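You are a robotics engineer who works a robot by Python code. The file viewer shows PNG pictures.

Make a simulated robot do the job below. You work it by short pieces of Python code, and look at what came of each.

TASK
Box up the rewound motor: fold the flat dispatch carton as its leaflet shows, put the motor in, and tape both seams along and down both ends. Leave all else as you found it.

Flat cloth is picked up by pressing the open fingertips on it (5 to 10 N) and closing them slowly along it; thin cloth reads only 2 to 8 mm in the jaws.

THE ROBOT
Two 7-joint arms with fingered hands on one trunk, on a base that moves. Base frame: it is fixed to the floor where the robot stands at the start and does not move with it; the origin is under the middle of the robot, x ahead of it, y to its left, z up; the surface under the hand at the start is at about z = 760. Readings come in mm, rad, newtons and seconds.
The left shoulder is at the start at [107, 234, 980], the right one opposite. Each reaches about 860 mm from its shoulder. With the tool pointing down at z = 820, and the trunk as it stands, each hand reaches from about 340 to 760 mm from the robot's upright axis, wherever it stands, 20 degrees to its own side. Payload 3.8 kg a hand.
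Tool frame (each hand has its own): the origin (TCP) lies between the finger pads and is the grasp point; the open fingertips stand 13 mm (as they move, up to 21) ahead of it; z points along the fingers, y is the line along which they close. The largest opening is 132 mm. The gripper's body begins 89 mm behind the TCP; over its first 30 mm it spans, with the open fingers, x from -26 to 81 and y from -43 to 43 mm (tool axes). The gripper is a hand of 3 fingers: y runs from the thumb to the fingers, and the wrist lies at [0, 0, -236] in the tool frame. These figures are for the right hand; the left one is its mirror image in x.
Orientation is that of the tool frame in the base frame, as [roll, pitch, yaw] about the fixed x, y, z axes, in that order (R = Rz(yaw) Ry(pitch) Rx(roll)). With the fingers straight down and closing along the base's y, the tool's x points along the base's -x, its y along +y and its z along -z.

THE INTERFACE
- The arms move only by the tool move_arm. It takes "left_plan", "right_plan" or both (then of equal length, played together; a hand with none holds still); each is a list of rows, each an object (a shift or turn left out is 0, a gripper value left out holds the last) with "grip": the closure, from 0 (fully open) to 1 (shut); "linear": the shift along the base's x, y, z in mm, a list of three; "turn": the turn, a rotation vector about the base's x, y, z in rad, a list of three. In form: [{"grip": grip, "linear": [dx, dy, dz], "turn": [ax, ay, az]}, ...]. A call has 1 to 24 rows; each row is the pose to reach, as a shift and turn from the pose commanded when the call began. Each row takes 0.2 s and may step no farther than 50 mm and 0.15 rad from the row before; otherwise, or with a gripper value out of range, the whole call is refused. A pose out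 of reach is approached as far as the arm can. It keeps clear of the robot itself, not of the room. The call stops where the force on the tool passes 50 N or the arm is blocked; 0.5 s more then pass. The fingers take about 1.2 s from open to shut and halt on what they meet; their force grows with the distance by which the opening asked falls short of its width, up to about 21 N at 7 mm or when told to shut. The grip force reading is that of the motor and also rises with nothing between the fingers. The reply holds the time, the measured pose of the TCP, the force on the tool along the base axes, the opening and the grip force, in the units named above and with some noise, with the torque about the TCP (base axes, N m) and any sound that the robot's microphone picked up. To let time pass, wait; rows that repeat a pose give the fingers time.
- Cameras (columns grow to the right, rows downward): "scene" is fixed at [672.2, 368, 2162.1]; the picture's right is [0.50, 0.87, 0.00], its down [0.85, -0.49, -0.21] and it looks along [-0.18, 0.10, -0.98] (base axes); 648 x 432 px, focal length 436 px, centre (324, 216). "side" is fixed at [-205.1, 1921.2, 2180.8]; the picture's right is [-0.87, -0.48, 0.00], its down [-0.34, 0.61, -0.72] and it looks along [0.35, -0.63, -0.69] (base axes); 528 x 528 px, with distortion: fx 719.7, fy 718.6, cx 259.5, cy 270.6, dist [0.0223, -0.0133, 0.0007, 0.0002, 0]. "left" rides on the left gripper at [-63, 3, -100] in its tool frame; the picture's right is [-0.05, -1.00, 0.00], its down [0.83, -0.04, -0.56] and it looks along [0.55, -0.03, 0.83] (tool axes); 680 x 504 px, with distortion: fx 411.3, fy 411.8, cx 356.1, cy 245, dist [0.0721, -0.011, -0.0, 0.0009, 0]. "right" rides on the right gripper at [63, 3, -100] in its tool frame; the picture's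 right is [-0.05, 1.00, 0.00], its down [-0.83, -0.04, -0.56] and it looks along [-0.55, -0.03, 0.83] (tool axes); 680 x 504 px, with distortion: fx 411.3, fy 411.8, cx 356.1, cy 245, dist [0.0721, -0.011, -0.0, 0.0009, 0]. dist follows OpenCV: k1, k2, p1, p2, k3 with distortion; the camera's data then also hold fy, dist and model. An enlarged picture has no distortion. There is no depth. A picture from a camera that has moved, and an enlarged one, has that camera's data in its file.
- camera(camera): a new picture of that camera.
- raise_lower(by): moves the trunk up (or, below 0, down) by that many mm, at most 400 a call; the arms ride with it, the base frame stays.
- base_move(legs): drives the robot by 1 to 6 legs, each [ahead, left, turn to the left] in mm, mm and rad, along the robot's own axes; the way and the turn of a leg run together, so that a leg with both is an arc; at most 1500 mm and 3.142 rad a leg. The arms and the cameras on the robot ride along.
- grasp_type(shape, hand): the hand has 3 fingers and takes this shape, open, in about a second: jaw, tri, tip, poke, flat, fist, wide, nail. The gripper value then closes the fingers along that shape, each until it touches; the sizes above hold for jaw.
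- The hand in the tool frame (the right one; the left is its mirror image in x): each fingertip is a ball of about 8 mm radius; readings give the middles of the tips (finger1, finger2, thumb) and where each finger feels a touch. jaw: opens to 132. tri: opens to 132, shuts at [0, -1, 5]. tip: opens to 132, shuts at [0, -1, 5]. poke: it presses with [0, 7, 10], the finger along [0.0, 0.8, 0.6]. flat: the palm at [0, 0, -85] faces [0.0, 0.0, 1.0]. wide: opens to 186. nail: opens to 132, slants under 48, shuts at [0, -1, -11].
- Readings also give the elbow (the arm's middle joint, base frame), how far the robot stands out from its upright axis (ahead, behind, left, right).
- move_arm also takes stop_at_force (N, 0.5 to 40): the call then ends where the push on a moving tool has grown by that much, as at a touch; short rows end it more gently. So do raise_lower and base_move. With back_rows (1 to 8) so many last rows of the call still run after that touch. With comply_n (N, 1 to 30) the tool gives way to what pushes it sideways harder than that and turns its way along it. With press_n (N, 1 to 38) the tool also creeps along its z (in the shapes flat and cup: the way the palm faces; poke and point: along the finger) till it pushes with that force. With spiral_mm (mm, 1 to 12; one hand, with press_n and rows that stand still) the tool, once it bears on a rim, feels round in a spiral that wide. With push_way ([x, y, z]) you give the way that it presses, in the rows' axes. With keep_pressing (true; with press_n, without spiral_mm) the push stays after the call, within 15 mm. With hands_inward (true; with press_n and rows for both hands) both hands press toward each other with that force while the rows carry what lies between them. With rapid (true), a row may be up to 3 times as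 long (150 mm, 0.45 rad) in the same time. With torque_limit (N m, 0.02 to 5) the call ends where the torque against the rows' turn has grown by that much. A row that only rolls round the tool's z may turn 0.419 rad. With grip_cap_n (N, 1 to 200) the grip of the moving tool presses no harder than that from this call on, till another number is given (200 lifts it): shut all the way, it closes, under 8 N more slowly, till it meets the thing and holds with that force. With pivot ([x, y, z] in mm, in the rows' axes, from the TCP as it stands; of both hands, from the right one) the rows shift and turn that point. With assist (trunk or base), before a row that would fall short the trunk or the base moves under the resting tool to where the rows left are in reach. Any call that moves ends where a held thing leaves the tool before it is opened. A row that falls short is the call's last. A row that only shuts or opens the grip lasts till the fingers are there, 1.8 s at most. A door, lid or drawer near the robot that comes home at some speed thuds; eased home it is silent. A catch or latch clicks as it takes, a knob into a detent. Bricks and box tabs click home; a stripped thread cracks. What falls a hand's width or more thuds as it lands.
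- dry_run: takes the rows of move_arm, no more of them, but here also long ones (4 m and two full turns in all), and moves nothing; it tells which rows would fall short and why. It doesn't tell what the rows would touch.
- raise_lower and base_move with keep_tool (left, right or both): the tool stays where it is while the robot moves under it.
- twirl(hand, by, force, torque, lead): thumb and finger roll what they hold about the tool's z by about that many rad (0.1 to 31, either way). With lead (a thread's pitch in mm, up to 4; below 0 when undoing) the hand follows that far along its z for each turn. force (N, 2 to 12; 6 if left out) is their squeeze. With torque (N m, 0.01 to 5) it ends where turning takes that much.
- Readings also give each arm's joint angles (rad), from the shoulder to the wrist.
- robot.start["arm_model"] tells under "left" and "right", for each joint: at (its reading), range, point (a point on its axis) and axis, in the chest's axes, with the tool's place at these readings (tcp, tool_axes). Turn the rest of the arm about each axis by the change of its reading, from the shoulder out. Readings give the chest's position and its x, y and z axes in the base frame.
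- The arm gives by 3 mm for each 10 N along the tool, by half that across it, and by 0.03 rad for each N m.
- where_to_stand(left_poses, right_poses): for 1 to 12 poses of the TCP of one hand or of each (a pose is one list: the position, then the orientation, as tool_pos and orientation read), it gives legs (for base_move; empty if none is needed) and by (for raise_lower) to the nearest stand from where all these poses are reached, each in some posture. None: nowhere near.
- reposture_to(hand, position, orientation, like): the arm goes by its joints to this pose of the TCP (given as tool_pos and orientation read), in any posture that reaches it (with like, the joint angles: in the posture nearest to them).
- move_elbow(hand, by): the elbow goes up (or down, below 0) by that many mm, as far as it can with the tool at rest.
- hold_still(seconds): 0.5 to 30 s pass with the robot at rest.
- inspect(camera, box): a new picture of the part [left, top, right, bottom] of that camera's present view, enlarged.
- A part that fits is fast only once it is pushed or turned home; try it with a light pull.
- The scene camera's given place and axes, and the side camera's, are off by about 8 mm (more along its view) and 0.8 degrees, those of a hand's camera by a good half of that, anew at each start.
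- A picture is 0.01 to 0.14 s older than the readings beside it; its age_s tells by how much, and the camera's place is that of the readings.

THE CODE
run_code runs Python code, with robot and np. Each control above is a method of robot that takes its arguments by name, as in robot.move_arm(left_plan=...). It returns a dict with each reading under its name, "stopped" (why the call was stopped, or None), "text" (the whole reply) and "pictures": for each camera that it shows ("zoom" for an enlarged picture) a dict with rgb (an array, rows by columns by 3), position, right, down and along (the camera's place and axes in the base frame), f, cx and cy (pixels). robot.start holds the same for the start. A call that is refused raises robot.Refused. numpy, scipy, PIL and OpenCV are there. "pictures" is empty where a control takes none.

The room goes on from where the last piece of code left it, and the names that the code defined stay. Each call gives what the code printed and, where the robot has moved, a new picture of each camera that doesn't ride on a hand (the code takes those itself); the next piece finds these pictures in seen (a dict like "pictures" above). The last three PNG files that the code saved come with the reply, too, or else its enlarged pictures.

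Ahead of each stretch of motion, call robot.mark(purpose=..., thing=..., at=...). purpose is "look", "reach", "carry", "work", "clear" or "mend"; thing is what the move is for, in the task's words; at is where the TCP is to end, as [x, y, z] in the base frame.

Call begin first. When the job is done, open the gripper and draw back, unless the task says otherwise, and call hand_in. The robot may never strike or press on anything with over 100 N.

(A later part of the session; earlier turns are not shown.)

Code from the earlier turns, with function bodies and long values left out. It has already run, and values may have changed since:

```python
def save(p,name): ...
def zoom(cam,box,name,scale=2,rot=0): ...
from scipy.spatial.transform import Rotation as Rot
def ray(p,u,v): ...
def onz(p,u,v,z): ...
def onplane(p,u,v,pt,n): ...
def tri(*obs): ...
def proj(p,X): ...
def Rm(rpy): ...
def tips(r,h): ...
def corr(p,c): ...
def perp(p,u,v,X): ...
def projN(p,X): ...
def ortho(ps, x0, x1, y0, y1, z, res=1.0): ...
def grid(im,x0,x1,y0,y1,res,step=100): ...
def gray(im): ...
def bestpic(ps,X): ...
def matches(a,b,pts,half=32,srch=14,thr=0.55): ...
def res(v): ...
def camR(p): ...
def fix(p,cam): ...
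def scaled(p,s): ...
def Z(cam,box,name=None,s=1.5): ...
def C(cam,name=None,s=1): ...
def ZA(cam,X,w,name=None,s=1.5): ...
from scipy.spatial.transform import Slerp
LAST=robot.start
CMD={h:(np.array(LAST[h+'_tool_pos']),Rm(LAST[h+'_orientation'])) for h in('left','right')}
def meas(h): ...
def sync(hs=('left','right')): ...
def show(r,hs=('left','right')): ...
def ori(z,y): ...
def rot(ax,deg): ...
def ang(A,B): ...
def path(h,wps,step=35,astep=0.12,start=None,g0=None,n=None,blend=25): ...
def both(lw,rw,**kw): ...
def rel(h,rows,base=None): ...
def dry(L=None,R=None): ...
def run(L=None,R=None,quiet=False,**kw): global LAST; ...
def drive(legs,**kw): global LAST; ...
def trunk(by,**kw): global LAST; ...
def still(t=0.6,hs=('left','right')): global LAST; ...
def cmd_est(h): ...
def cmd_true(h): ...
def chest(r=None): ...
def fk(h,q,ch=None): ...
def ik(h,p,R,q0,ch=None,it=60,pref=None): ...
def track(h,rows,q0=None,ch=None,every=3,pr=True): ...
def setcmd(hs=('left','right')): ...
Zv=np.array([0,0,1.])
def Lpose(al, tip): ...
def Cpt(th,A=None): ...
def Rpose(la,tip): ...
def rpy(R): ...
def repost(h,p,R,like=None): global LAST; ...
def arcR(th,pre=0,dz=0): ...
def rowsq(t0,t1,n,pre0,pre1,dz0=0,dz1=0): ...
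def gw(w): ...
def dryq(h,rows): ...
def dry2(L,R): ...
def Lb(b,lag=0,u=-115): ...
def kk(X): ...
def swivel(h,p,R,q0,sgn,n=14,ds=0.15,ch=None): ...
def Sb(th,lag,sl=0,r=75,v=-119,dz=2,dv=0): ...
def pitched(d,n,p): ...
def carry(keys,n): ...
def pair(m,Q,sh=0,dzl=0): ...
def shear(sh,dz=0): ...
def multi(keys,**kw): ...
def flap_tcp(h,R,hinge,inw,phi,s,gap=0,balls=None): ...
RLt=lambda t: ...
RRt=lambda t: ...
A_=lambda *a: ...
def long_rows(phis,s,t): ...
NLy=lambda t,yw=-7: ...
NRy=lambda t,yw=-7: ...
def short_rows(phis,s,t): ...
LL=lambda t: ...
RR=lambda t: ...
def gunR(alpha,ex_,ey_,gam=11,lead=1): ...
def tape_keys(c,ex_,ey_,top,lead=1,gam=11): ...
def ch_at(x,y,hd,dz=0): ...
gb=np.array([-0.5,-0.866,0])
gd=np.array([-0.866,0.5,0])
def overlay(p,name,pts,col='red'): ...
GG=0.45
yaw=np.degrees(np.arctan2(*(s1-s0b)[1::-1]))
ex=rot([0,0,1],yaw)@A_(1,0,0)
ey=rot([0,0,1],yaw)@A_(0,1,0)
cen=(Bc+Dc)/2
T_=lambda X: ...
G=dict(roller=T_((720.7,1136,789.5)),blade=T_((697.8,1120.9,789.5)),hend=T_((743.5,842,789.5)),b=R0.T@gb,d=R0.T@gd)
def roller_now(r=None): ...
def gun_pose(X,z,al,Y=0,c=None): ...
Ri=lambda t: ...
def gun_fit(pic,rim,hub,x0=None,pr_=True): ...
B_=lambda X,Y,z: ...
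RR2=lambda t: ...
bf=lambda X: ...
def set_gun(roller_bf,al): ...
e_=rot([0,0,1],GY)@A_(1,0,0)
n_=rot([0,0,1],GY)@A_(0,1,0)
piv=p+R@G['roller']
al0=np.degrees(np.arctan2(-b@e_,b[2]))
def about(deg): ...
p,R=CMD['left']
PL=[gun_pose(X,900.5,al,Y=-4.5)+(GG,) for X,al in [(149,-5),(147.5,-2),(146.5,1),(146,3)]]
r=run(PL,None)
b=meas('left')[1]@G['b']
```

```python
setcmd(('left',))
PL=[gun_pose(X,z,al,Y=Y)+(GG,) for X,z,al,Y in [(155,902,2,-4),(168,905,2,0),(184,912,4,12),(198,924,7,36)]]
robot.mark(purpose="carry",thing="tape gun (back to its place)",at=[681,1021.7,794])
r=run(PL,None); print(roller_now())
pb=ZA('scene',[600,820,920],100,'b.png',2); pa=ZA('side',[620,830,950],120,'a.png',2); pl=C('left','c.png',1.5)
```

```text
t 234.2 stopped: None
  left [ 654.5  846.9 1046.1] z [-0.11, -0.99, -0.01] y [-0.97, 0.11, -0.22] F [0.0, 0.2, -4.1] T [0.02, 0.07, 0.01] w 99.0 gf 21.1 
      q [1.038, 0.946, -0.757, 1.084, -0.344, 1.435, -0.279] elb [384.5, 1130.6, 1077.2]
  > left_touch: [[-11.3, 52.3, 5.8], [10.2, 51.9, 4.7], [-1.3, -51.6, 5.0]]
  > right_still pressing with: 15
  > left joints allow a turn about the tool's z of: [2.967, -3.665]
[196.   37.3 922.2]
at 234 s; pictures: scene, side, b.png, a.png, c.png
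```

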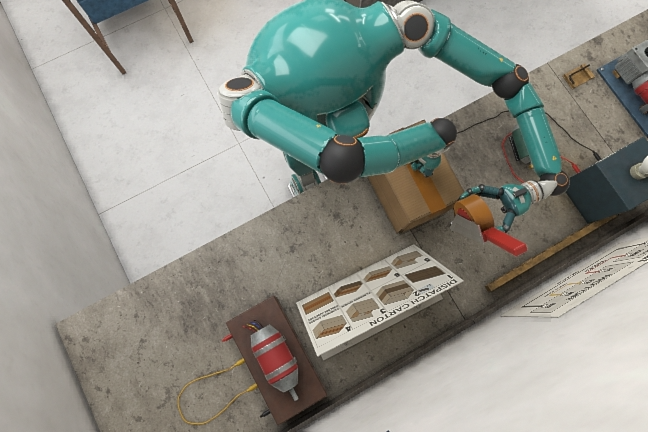

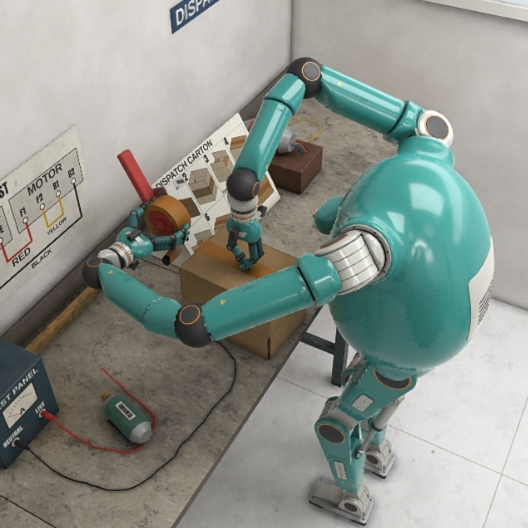

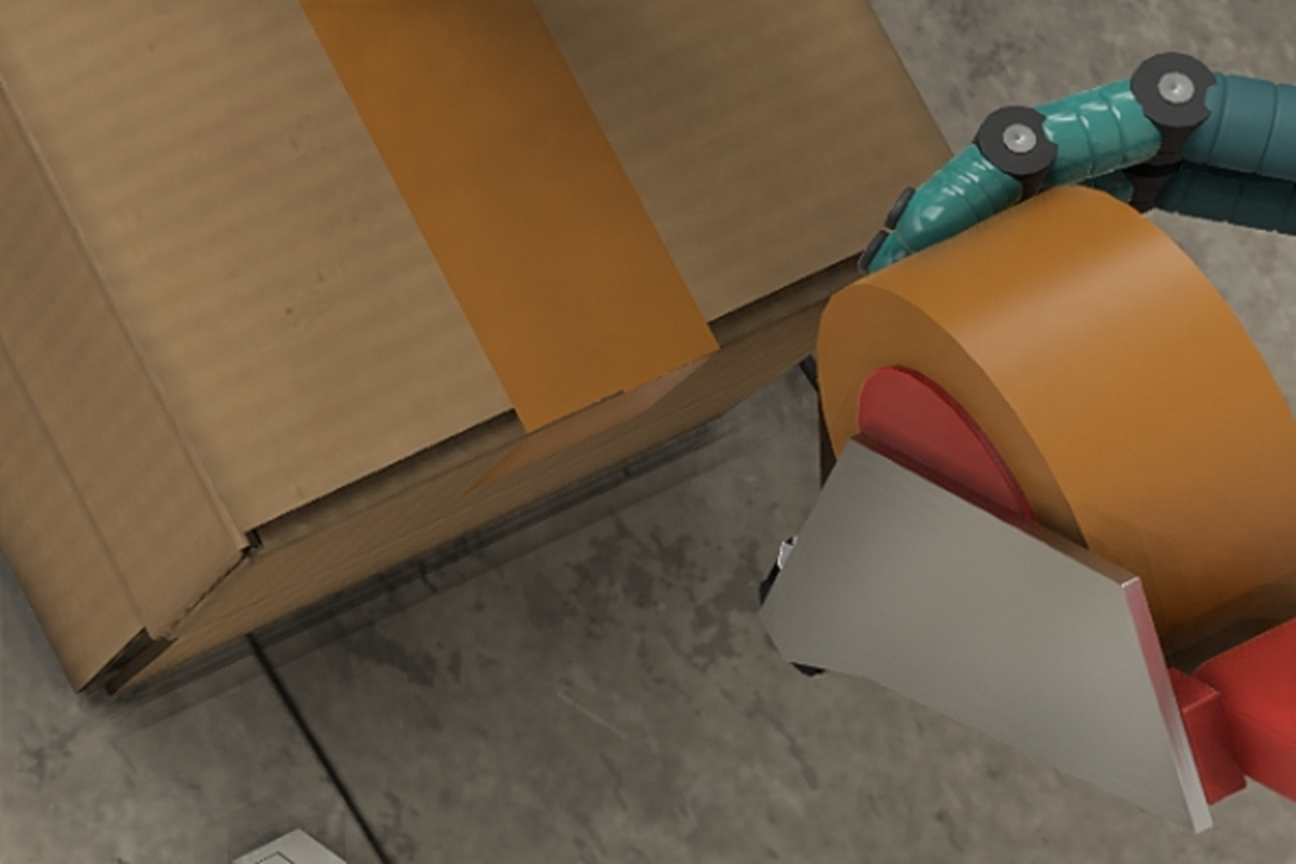

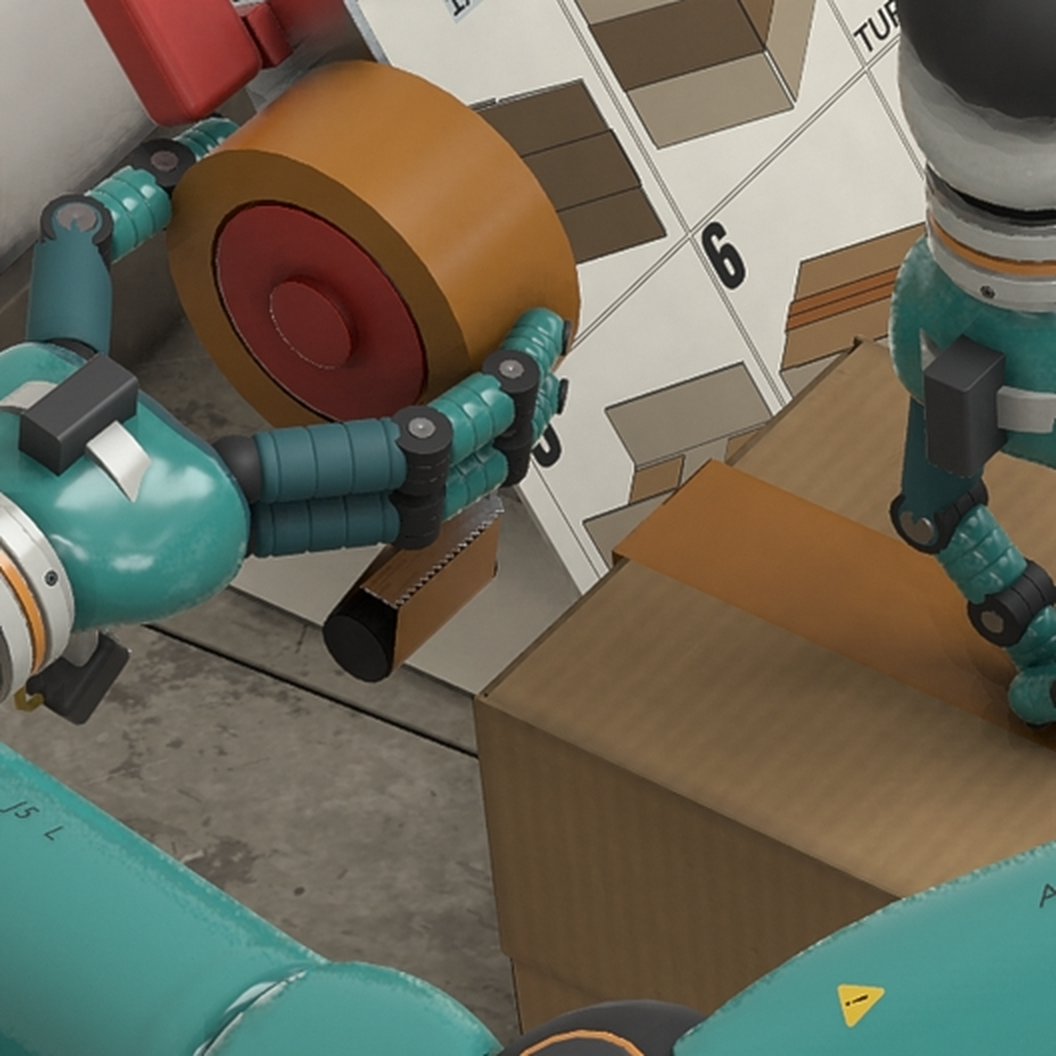

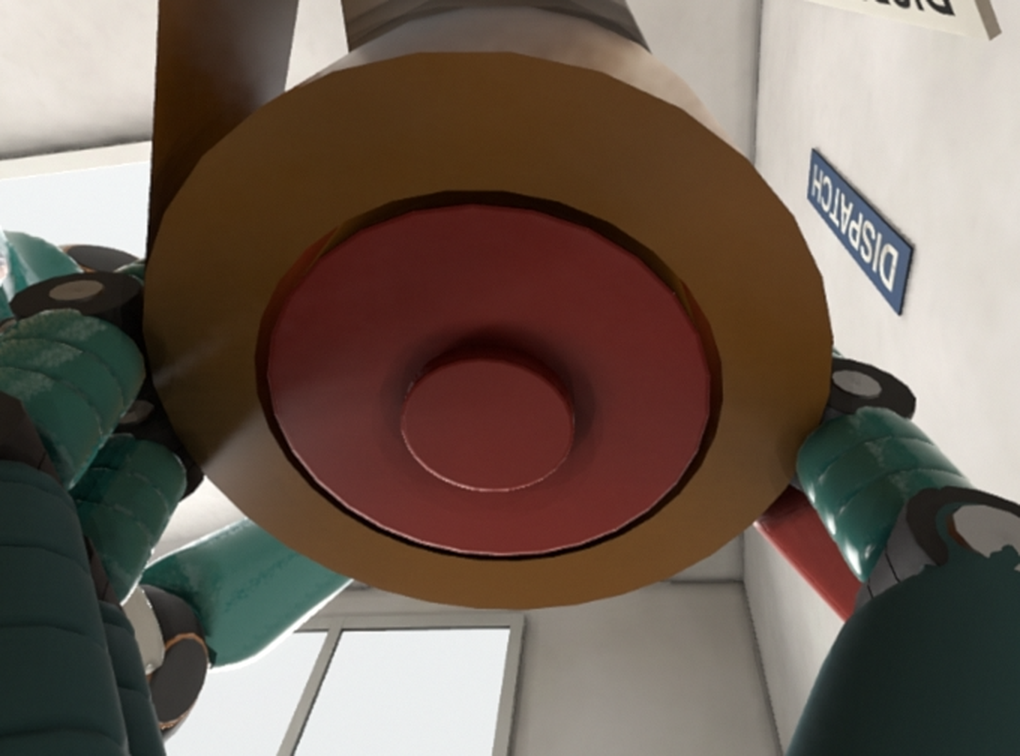

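```python
print('tape end',bf(onplane(pb,468,492,cen+ex*137.5,ex)),bf(onplane(pb,655,406,cen+ex*137.5,ex)))
x=gun_fit(pl,[(144,310),(833,350),(490,52),(515,608),(275,92),(735,143),(235,507),(757,520)],[(402,420),(575,425),(487,357),(489,491)])
def gun_home():
    Mt=np.array([G['b'],G['d'],np.cross(G['b'],G['d'])]).T; Mw=np.array([gb,gd,np.cross(gb,gd)]).T
    U,_,V=np.linalg.svd(Mw@Mt.T); R=U@V
    return A_(720.7,1136,789.5)-R@G['roller'],R
pH,RH=gun_home(); print(pH,RH.round(2))
p,R=CMD['left']; sl=Slerp([0,1],Rot.from_matrix([R,RH])); Ri=lambda t: sl(t).as_matrix()
PL=path('left',[((668,930,1035),Ri(0.2),GG),((678,1005,960),Ri(0.62),GG),((pH[0],pH[1],865),Ri(0.97),GG),(pH+Zv*22,RH,GG),(pH+Zv*10,RH,GG)],step=30,astep=0.11)
G['hend']=G['roller']+250*G['b']-182*G['d']
for q_ in PL[::2]: print(q_[0].round(),'roller',(q_[0]+q_[1]@G['roller']).round(),'hend',(q_[0]+q_[1]@G['hend']).round())
d=dryq('left',PL); print(len(PL),d)
if d=='every row is in reach':
    r=run(PL,None)
    pa=ZA('side',[700,1000,800],150,'a.png',2)
```

```text
tape end [137.5 -19.9 870.6] [137.5  30.  870.9]
centre [ -4.7  -0.9 -19.9] tilt [-0.4  1.6] rms 0.68
[ 676.2 1020.3  792.7] [[-0.6 -0.8 -0. ]
 [-0.8  0.6  0. ]
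 [-0.   0.  -1. ]]
[ 660.  874. 1044.] roller [658. 883. 920.] hend [ 800.  839. 1191.]
[ 668.  929. 1035.] roller [673. 962. 916.] hend [ 799.  860. 1179.]
[ 671.  953. 1012.] roller [ 684. 1009.  903.] hend [ 793.  853. 1146.]
[674. 976. 989.] roller [ 694. 1053.  893.] hend [ 786.  847. 1106.]
[ 677. 1000.  965.] roller [ 705. 1093.  888.] hend [ 779.  846. 1060.]
[ 677. 1009.  933.] roller [ 711. 1115.  877.] hend [770. 837. 999.]
[ 677. 1015.  897.] roller [ 716. 1128.  865.] hend [762. 830. 932.]
[ 676. 1020.  860.] roller [ 720. 1136.  851.] hend [755. 829. 863.]
[ 676. 1020.  803.] roller [ 721. 1136.  800.] hend [753. 828. 799.]
17 every row is in reach
t 238.1 stopped: None
  left [ 676.4 1020.1  801.5] z [-0.0, 0.01, -1.0] y [-0.81, 0.58, 0.01] F [-0.5, 0.4, -4.7] T [-0.01, 0.04, -0.01] w 100.3 gf 20.7 
      q [1.319, 1.014, -1.368, 1.21, -1.581, 1.25, -0.154] elb [412.1, 1120.3, 1134.3]
  > left_touch: [[-10.7, 54.1, 5.6], [10.0, 52.7, 4.0], [-0.8, -51.0, 5.2]]
  > right_still pressing with: 15
  > left joints allow a turn about the tool's z of: [2.793, -3.142]
at 238 s; pictures: scene, side, a.png
```

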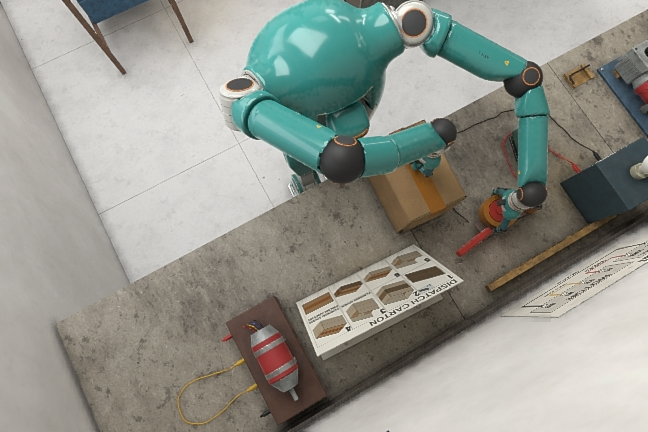

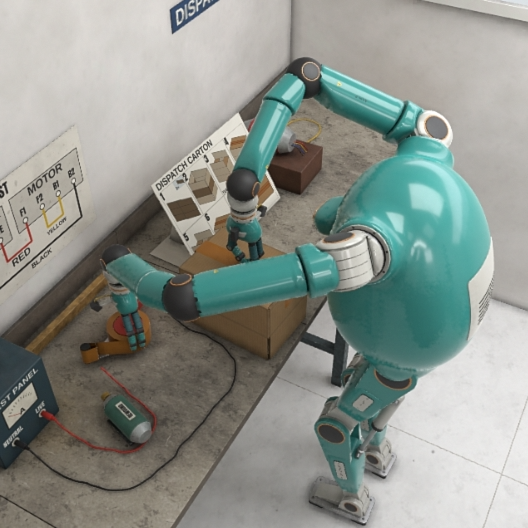

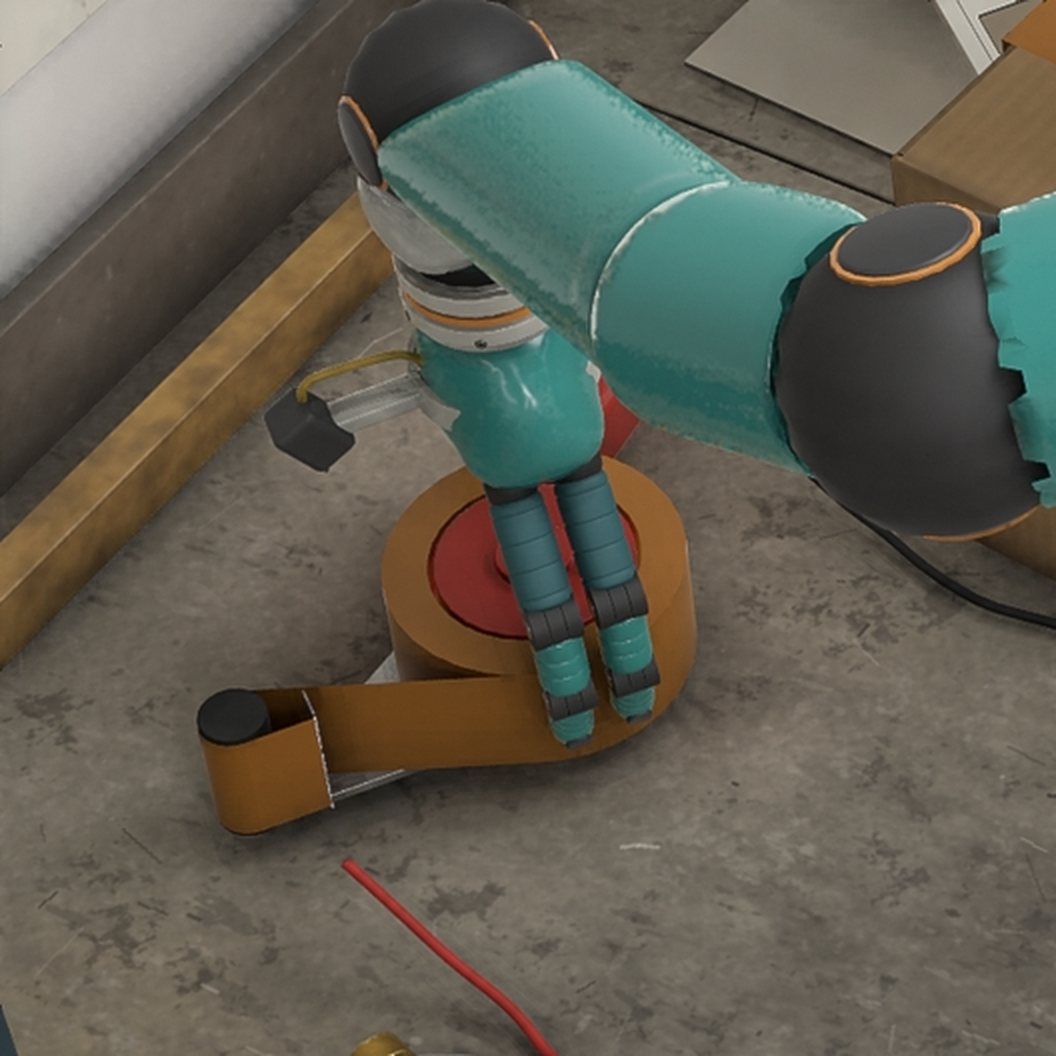

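```python
r=run([(pH+Zv*z,RH,GG) for z in (6,2,-1,-4)],None,stop_at_force=5); setcmd(('left',))
p=meas('left')[0]; 
robot.mark(purpose="clear",thing="tape gun",at=[float(x) for x in p+Zv*70])
pc=CMD['left'][0]; r=run([(pc,RH,0.25),(pc,RH,0.12),(pc,RH,0.0)],None)
pg=ZA('side',[700,1000,790],150,'a.png',2)
c0,A0=chest()
bc=cen+ex*5-ey*5
def flip_pose(th,P,yw,half,g_):
    Q=rot([0,0,1],yw); y_=Q@A_(0,1,0); x_=Q@A_(1,0,0); T=rot(y_,th)
    return (P+y_*half,T@ori(-y_,-x_),g_),(P-y_*half,T@ori(y_,-x_),g_)
FK=[(0,880),(0,900),(20,942),(48,957),(90,945),(120,935),(150,912),(170,878),(180,850),(180,835)]
for S in [(20,800,0),(40,780,0)]:
    ch=ch_at(*S); print(S)
    for hi,h in enumerate(('left','right')):
        q=np.array([0.9,1.1,-0.8,1.4,-0.2,1.2,-0.3])
        for th,z in FK:
            f=th/180; P=bc*(1-f)+A_(447,812,0)*f+Zv*z
            p,R,g_=flip_pose(th,P,yaw*(1-f),103,0.5)[hi]
            q,e,ea,pts=ik(h,p,R,q,ch,it=40)
            if th in(0,48,120,180): print(' ',h[0],th,z,q.round(2).tolist(),round(e),round(ea,2),'elb',pts[3].round(),'cam',(R@A_(-63 if h=='left' else 63,0,0)).round())
```

```text
t 239.5 stopped: stopped in row 4 (left hand): the force on the tool changed by as much as was asked; the commanded pose now lies on the row's line, as far along as the tool got
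  left [ 675.1 1021.3  794.3] z [-0.01, 0.01, -1.0] y [-0.81, 0.58, 0.01] F [0.0, 0.5, -2.6] T [0.01, 0.03, 0.02] w 100.2 gf 21.2 
      q [1.309, 1.004, -1.37, 1.196, -1.585, 1.239, -0.159] elb [414.2, 1117.7, 1130.7]
  > left_touch: [[-10.0, 53.7, 5.1], [9.8, 53.2, 5.4], [-1.0, -51.2, 5.6]]
  > right_still pressing with: 15
  > left joints allow a turn about the tool's z of: [2.793, -3.142]
  > stopped in row 4 (left hand): the force on the tool changed by as much as was asked; the commanded pose now lies on the row's line, as far along as the tool got
t 241.3 stopped: None
  left [ 675.2 1021.   794.6] z [0.0, 0.01, -1.0] y [-0.81, 0.59, 0.0] F [0.0, 0.3, -0.4] T [0.01, -0.02, -0.01] w 132.1 gf 0.0 
      q [1.306, 1.009, -1.368, 1.206, -1.587, 1.229, -0.155] elb [412.2, 1117.3, 1132.8]
  > left_mean force: [0.06, -0.11, -0.34]
  > right_mean force: [-2.05, -0.43, 14.61]
  > right_still pressing with: 15
  > left joints allow a turn about the tool's z of: [2.793, -3.142]
(20, 800, 0)
  l 0 880 [0.78, 0.9, -0.95, 1.25, -0.28, 1.22, -0.43] 0 0.0 elb [ 228. 1250. 1008.] cam [  0.   0. -63.]
  l 0 900 [0.79, 0.95, -0.94, 1.32, -0.26, 1.19, -0.4] 0 0.0 elb [ 227. 1259. 1018.] cam [  0.   0. -63.]
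  l 48 957 [0.91, 1.12, -1.09, 1.52, -0.07, 1.07, 0.4] 0 0.0 elb [ 230. 1286. 1074.] cam [-47.   3. -42.]
  l 120 935 [1.02, 1.15, -1.36, 1.53, 0.15, 1.04, 1.45] 0 0.0 elb [ 242. 1285. 1095.] cam [-55.   1.  31.]
  l 180 850 [1.04, 1.0, -1.61, 1.32, 0.31, 1.13, 2.25] 0 0.0 elb [ 263. 1253. 1063.] cam [-0.  0. 63.]
  l 180 835 [1.02, 0.96, -1.61, 1.26, 0.31, 1.15, 2.24] 0 0.0 elb [ 264. 1246. 1052.] cam [-0.  0. 63.]
  r 0 880 [0.65, 0.93, -0.91, 1.53, -0.27, 0.89, -0.45] 0 0.0 elb [197. 330. 996.] cam [  0.   0. -63.]
  r 0 900 [0.66, 0.97, -0.9, 1.59, -0.26, 0.85, -0.42] 0 0.0 elb [ 197.  323. 1006.] cam [  0.   0. -63.]
  r 48 957 [0.84, 1.13, -1.07, 1.72, -0.02, 0.8, 0.35] 0 0.0 elb [ 218.  302. 1067.] cam [-47.   3. -42.]
  r 120 935 [1.03, 1.14, -1.38, 1.64, 0.21, 0.88, 1.38] 0 0.0 elb [ 246.  312. 1093.] cam [-55.   1.  31.]
  r 180 850 [1.07, 0.96, -1.63, 1.36, 0.35, 1.06, 2.22] 0 0.0 elb [ 274.  352. 1062.] cam [-0.  0. 63.]
  r 180 835 [1.05, 0.93, -1.63, 1.3, 0.34, 1.08, 2.21] 0 0.0 elb [ 273.  358. 1050.] cam [-0.  0. 63.]
(40, 780, 0)
  l 0 880 [0.72, 0.97, -0.93, 1.32, -0.27, 1.23, -0.45] 0 0.0 elb [ 230. 1248. 1013.] cam [  0.   0. -63.]
  l 0 900 [0.73, 1.01, -0.92, 1.38, -0.25, 1.2, -0.42] 0 0.0 elb [ 228. 1256. 1024.] cam [  0.   0. -63.]
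  l 48 957 [0.85, 1.19, -1.08, 1.58, -0.05, 1.08, 0.38] 0 0.0 elb [ 232. 1282. 1081.] cam [-47.   3. -42.]
  l 120 935 [0.97, 1.22, -1.34, 1.59, 0.14, 1.06, 1.43] 0 0.0 elb [ 244. 1280. 1101.] cam [-55.   1.  31.]
  l 180 850 [1.0, 1.06, -1.59, 1.38, 0.29, 1.14, 2.23] 0 0.0 elb [ 267. 1250. 1068.] cam [-0.  0. 63.]
  l 180 835 [0.98, 1.03, -1.59, 1.32, 0.28, 1.16, 2.22] 0 0.0 elb [ 268. 1244. 1056.] cam [-0.  0. 63.]
  r 0 880 [0.62, 0.93, -0.92, 1.62, -0.28, 0.8, -0.46] 0 0.0 elb [210. 309. 991.] cam [  0.   0. -63.]
  r 0 900 [0.64, 0.97, -0.91, 1.68, -0.28, 0.77, -0.42] 0 0.0 elb [ 211.  302. 1001.] cam [  0.   0. -63.]
  r 48 957 [0.83, 1.13, -1.08, 1.81, -0.02, 0.71, 0.32] 0 0.0 elb [ 235.  281. 1064.] cam [-47.   3. -42.]
  r 120 935 [1.02, 1.14, -1.4, 1.74, 0.24, 0.8, 1.33] 0 0.0 elb [ 264.  291. 1092.] cam [-55.   1.  31.]
  r 180 850 [1.07, 0.97, -1.65, 1.46, 0.38, 0.98, 2.16] 0 0.0 elb [ 292.  329. 1062.] cam [-0.  0. 63.]
  r 180 835 [1.04, 0.94, -1.64, 1.41, 0.37, 1.0, 2.16] 0 0.0 elb [ 291.  335. 1050.] cam [-0.  0. 63.]
at 241 s; pictures: scene, side, a.png
```

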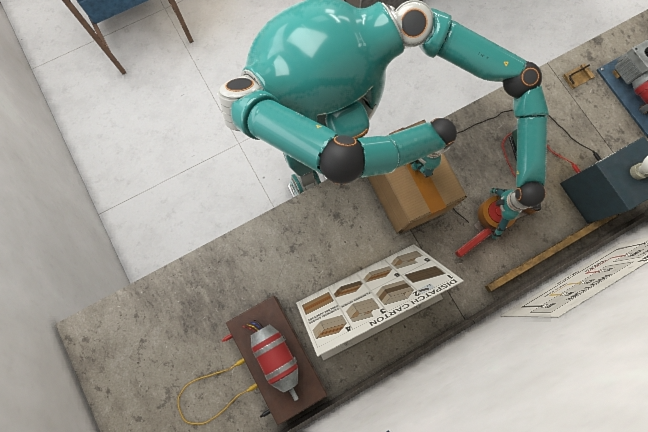

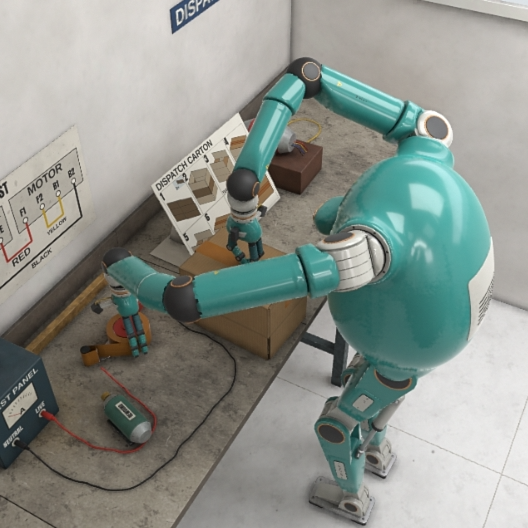

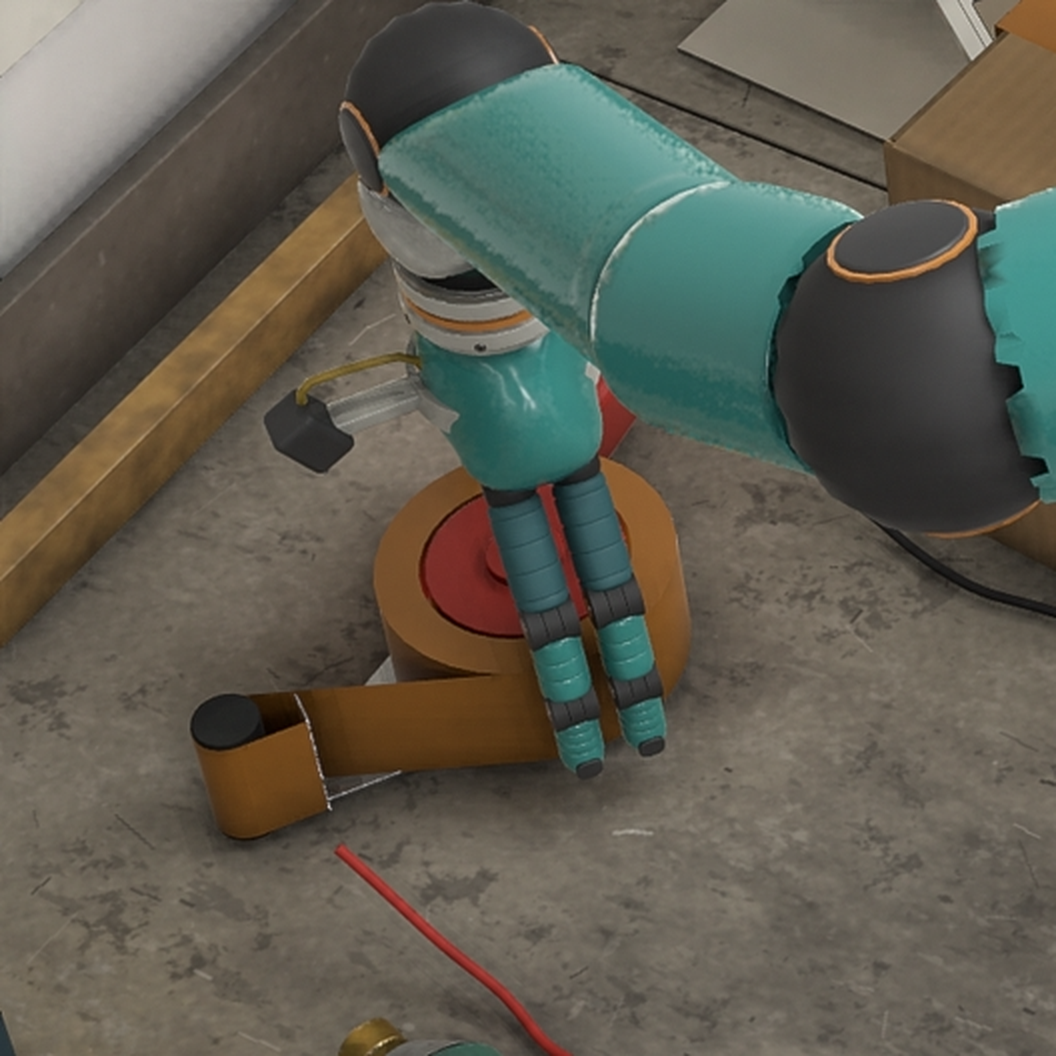

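```python
setcmd()
GF=gw(64)
(pLf,RLf,_),(pRf,RRf,_)=flip_pose(0,bc+Zv*880,yaw,103,GF)
def slerp(R0,R1,t): return Slerp([0,1],Rot.from_matrix([R0,R1]))(t).as_matrix()
pl_,Rl_=CMD['left']; pr_,Rr_=CMD['right']
lw=[(pl_+Zv*50,Rl_,0),((650,1005,930),slerp(Rl_,RLf,0.2),0.2),((610,985,1010),slerp(Rl_,RLf,0.5),GF)]
rw=[(pr_+Zv*35,Rr_,1),((470,690,1020),slerp(Rr_,RRf,0.2),0.8),((500,545,995),slerp(Rr_,RRf,0.5),GF)]
PL,PR=multi(list(zip(lw,rw)),step=35,astep=0.12)
d=dry2(PL,PR); print(len(PL),d)
if d==['every row is in reach']:
    robot.mark(purpose="reach",thing="carton (to turn it upright)",at=[float(x) for x in pLf])
    r=run(PL,PR,quiet=True)
    r=drive([[-100,110,0]])
    pb=ZA('scene',[450,815,900],220,'b.png',2); pa=ZA('side',[450,815,880],200,'a.png',2)
```

```text
10 ['every row is in reach']
t 245.9 stopped: None
  left [ 509.9 1096.6 1009.4] z [-0.17, -0.69, -0.7] y [-0.93, 0.34, -0.12] F [-0.3, 0.6, -0.3] T [-0.01, 0.04, 0.04] w 63.7 gf 0.0 
      q [1.262, 1.299, -1.019, 1.227, -0.773, 1.587, -0.201] elb [253.4, 1288.0, 1178.1]
  right [399.  655.3 994.8] z [0.05, 0.7, -0.71] y [-1.0, 0.08, -0.0] F [-0.5, 0.3, -0.3] T [-0.03, 0.0, 0.01] w 63.1 gf 0.0 
      q [1.705, 1.567, -1.695, 2.224, -0.848, 0.595, 0.621] elb [205.3, 274.1, 1265.4]
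  base [28.7, 789.6, 0.001] chest [21.0, 789.9, 1175.1]
at 246 s; pictures: scene, side, b.png, a.png
```

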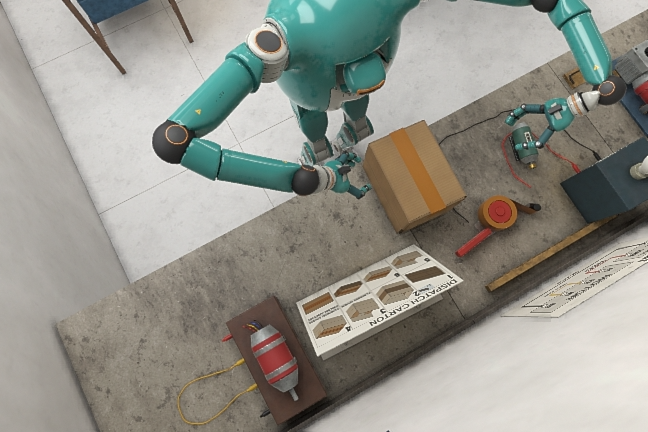

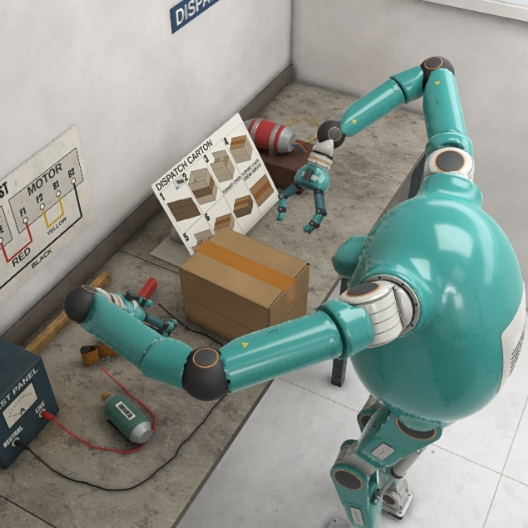

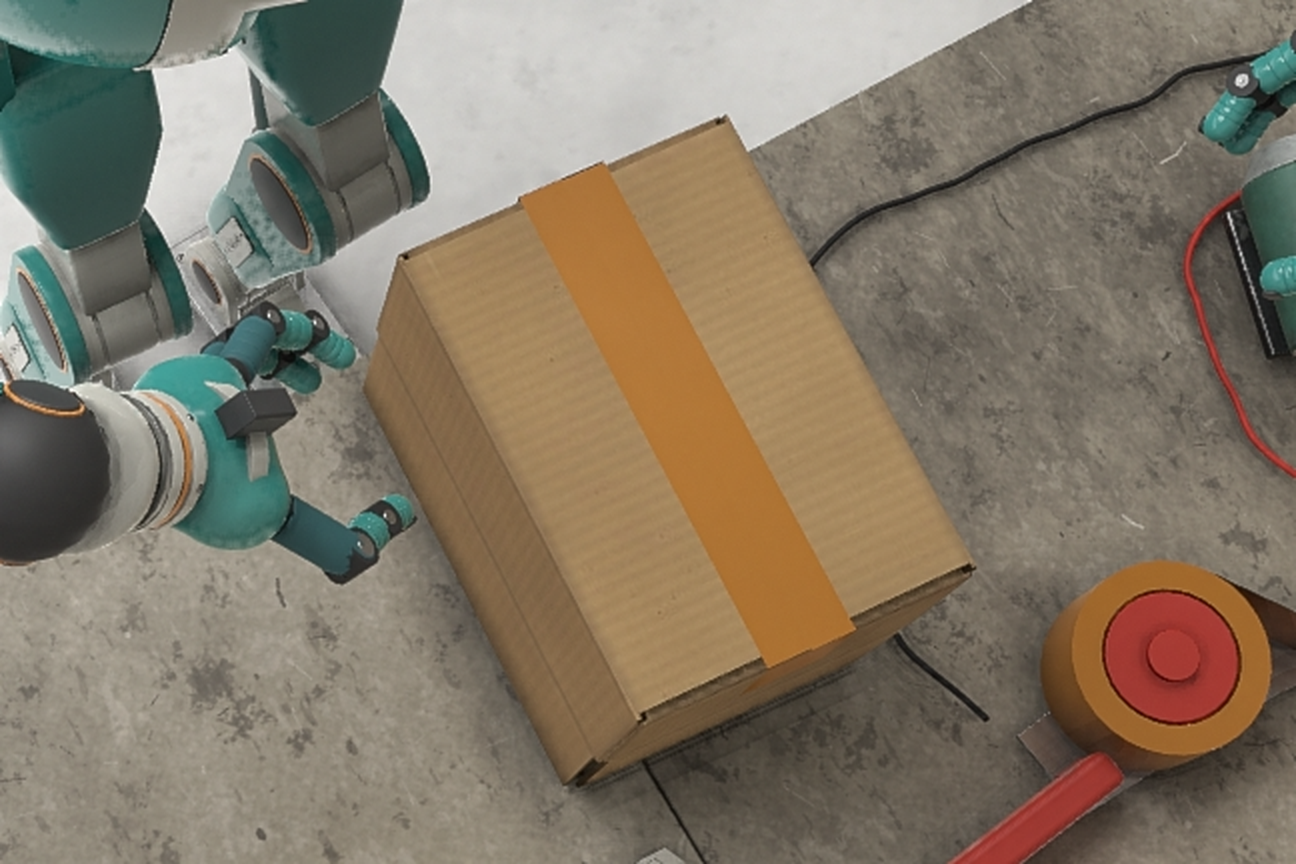

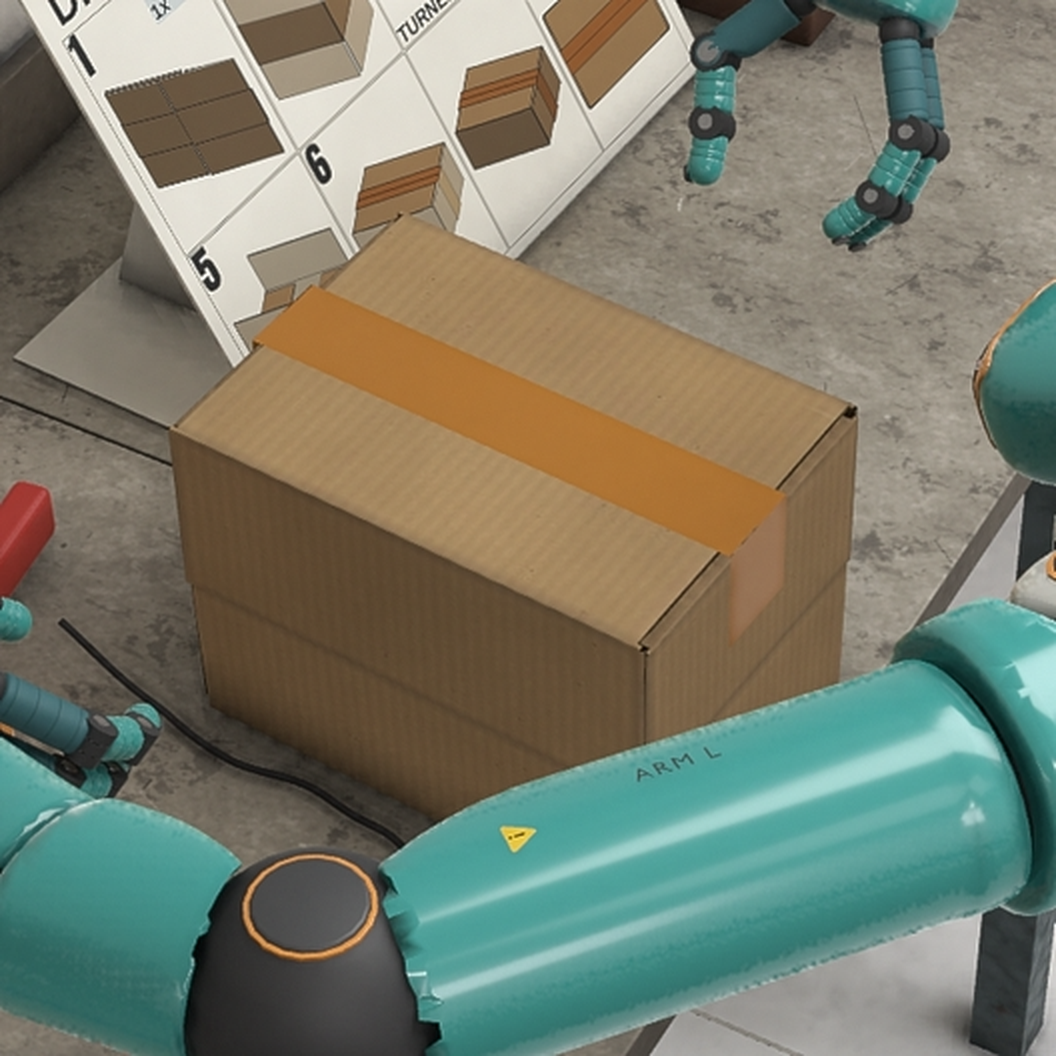

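```python
Bc=tri((pb,725,116),(pa,645,651))[0]; Ac=tri((pb,975,568),(pa,172,430))[0]; Cc=tri((pb,401,256),(pa,857,412))[0]; Dc=onz(pb,641,723,952)
print(Bc.round(1),Ac.round(1),Cc.round(1),Dc.round(1))
bc=(Ac+Bc+Cc+Dc)/4; bc[2]=0; v=(Ac-Bc+Dc-Cc); yaw=np.degrees(np.arctan2(v[1],v[0])); w=(Ac-Dc+Bc-Cc)/2; print(bc,yaw,np.degrees(np.arctan2(w[1],w[0]))-90,np.linalg.norm(w[:2]),np.linalg.norm(v[:2])/2)
print('near tape end',onplane(pa,731,646,Bc,ex).round(1),'lower hinge',onplane(pa,849,562,Bc,ex).round(1))
print('fingertips',LAST['left_fingertips'])
(pLf,RLf,_),(pRf,RRf,_)=flip_pose(0,bc+Zv*881,yaw,91.5+14+10,GF)
y_=rot([0,0,1],yaw)@A_(0,1,0)
lw=[(pLf+y_*45+Zv*45,slerp(CMD['left'][1],RLf,0.8),GF),(pLf+y_*14+Zv*5,RLf,GF),(pLf,RLf,GF)]
rw=[(pRf-y_*40+Zv*45,slerp(CMD['right'][1],RRf,0.8),GF),(pRf-y_*14+Zv*5,RRf,GF),(pRf,RRf,GF)]
PL,PR=multi(list(zip(lw,rw)),step=25,astep=0.12)
d=dry2(PL,PR); print(len(PL),d)
if d==['every row is in reach']:
    r=run(PL,PR)
    pb=ZA('scene',[450,815,880],260,'b.png',2); pl=C('left','c.png',1.5)
```

```text
[331.5 917.4 952.9] [592.9 898.8 952.5] [317.2 734.7 952. ] [580.  715.3 952. ]
[455.4 816.6   0. ] -4.15394040372787 -4.263071195517455 183.63189654571727 262.75160854505356
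near tape end [325.8 842.8 888.7] lower hinge [317.3 732.6 849.3]
fingertips [[-11.7, 40.4, 4.5], [12.6, 40.6, 5.0], [-0.3, -41.3, 4.0]]
9 ['every row is in reach']
t 248.1 stopped: None
  left [465.6 930.  881.8] z [-0.07, -1.0, -0.0] y [-1.0, 0.07, 0.0] F [0.1, -0.2, -0.3] T [0.0, -0.03, 0.04] w 63.8 gf 0.0 
      q [0.737, 0.922, -0.897, 1.264, -0.307, 1.253, -0.41] elb [225.2, 1249.9, 1005.8]
  right [447.8 701.7 881. ] z [0.07, 1.0, 0.0] y [-1.0, 0.07, 0.0] F [-0.4, 0.0, -0.3] T [0.0, 0.02, -0.01] w 63.1 gf 0.0 
      q [0.787, 1.037, -1.175, 1.557, 0.028, 0.876, -0.681] elb [227.1, 313.0, 1033.2]
  > left joints allow a turn about the tool's z of: [2.967, -4.014]
  > right joints allow a turn about the tool's z of: [4.363, -2.967]
at 248 s; pictures: scene, side, b.png, c.png
```

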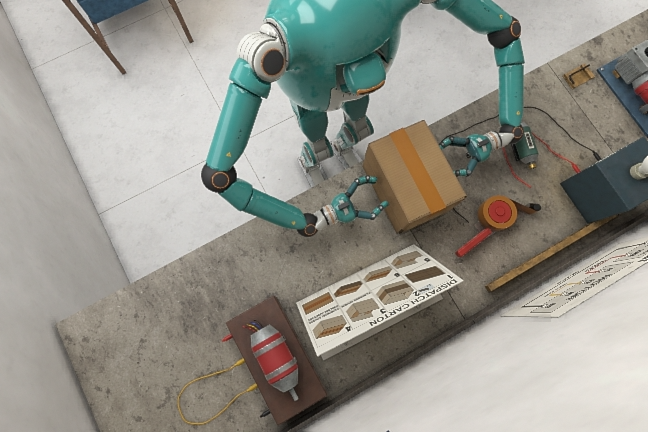

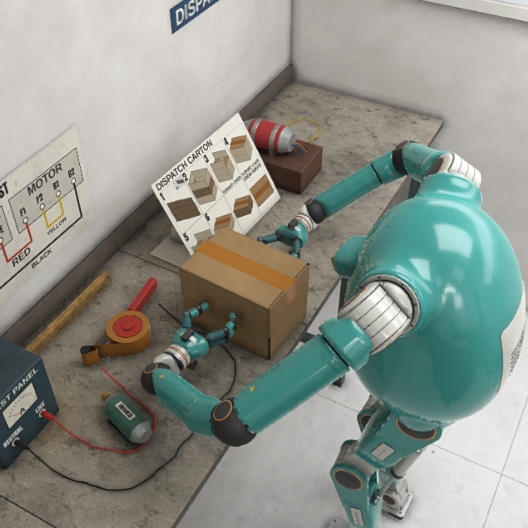

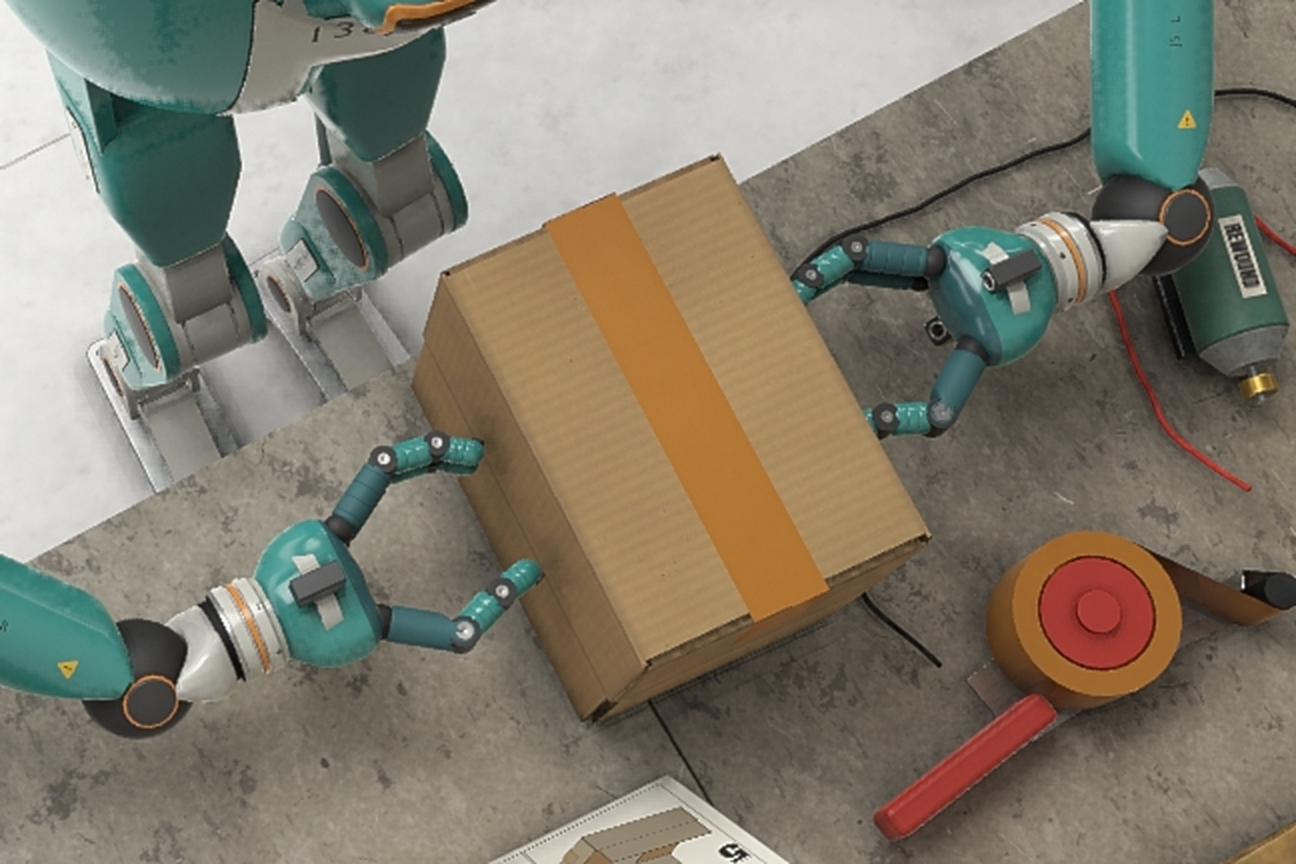

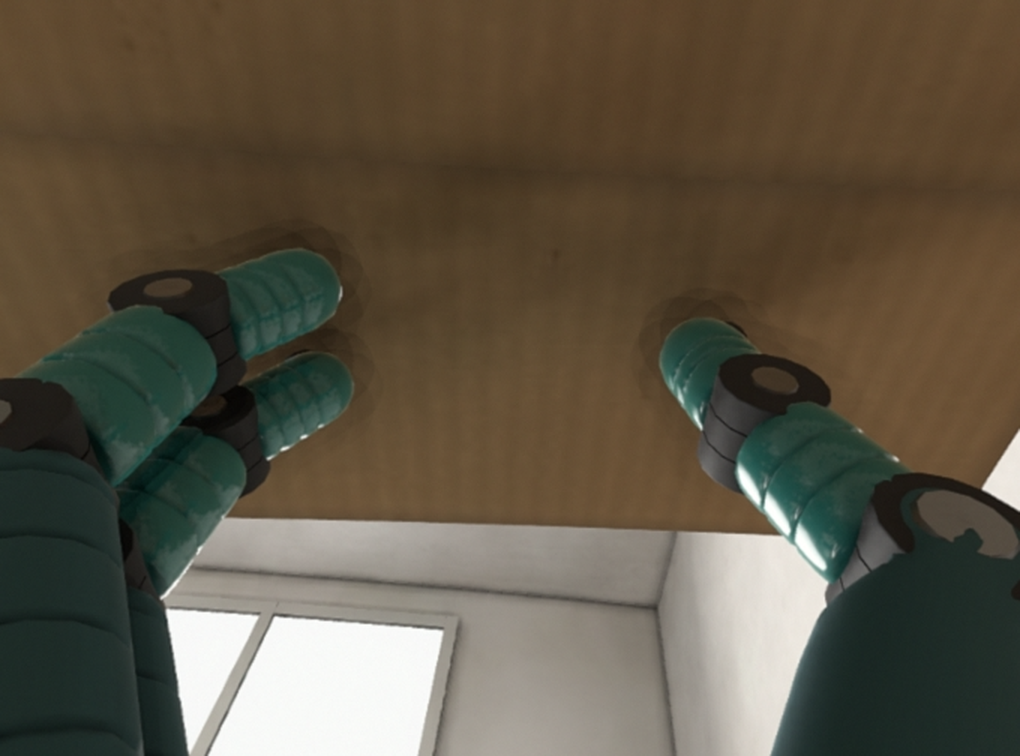

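```python
rows=[flip_pose(0,bc+Zv*881,yaw,h_,GF) for h_ in (110,106,104,104,104,104)]
robot.mark(purpose="carry",thing="carton (turn it upright)",at=[447,917,835])
r=run([x[0] for x in rows],[x[1] for x in rows],press_n=8,hands_inward=True)
hw=np.linalg.norm(meas('left')[0]-meas('right')[0])/2; mid=(meas('left')[0]+meas('right')[0])/2; print(hw,mid)
rows=[flip_pose(0,mid+Zv*z,yaw,hw,GF) for z in (6,15,24)]
r=run([x[0] for x in rows],[x[1] for x in rows],press_n=8,hands_inward=True)
pa=ZA('side',[450,815,880],230,'a.png',2)
```

```text
t 249.7 stopped: None
  left [464.3 923.5 881.8] z [-0.08, -1.0, -0.0] y [-1.0, 0.08, 0.0] F [1.0, 8.4, 1.4] T [-0.03, 0.01, -0.3] w 63.8 gf 0.0 
      q [0.74, 0.915, -0.901, 1.271, -0.316, 1.244, -0.403] elb [226.5, 1244.9, 1008.0]
  right [447.  709.9 880.4] z [0.07, 1.0, -0.0] y [-1.0, 0.07, 0.0] F [-1.3, -9.4, 1.3] T [0.01, -0.02, 0.23] w 63.3 gf 0.1 
      q [0.792, 1.023, -1.176, 1.562, 0.021, 0.86, -0.672] elb [231.6, 313.2, 1032.3]
  > left_mean force: [0.73, 9.86, 0.9]
  > left_touch: [[-10.9, 40.9, 14.6], [13.1, 40.4, 12.9], -]
  > right_mean force: [-0.79, -10.07, 2.01]
  > right_touch: [[10.7, 41.0, 15.1], [-11.7, 41.0, 14.3], [0.1, -45.2, 13.8]]
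  > left joints allow a turn about the tool's z of: [2.967, -4.014]
  > right joints allow a turn about the tool's z of: [4.363, -2.967]
107.15200651411061 [455.6 816.7 881.1]
t 250.8 stopped: None
  left [462.7 922.8 905. ] z [-0.08, -1.0, -0.0] y [-1.0, 0.08, -0.0] F [1.3, 7.2, -0.5] T [0.04, 0.0, -0.28] w 64.4 gf 0.0 
      q [0.742, 0.958, -0.881, 1.349, -0.305, 1.208, -0.368] elb [223.0, 1257.5, 1017.7]
  right [448.1 707.7 903.7] z [0.07, 1.0, -0.0] y [-1.0, 0.07, -0.0] F [-1.5, -7.7, -0.5] T [-0.07, 0.01, 0.33] w 64.7 gf 0.0 
      q [0.808, 1.07, -1.159, 1.634, 0.026, 0.824, -0.641] elb [227.7, 303.4, 1045.7]
  > left_touch: [[-10.9, 41.3, 15.1], [12.0, 41.1, 14.9], [2.3, -46.7, 14.2]]
  > right_touch: [[10.5, 42.4, 15.4], [-11.6, 40.9, 15.3], -]
  > left joints allow a turn about the tool's z of: [2.967, -4.014]
  > right joints allow a turn about the tool's z of: [4.363, -3.142]
at 251 s; pictures: scene, side, a.png
```

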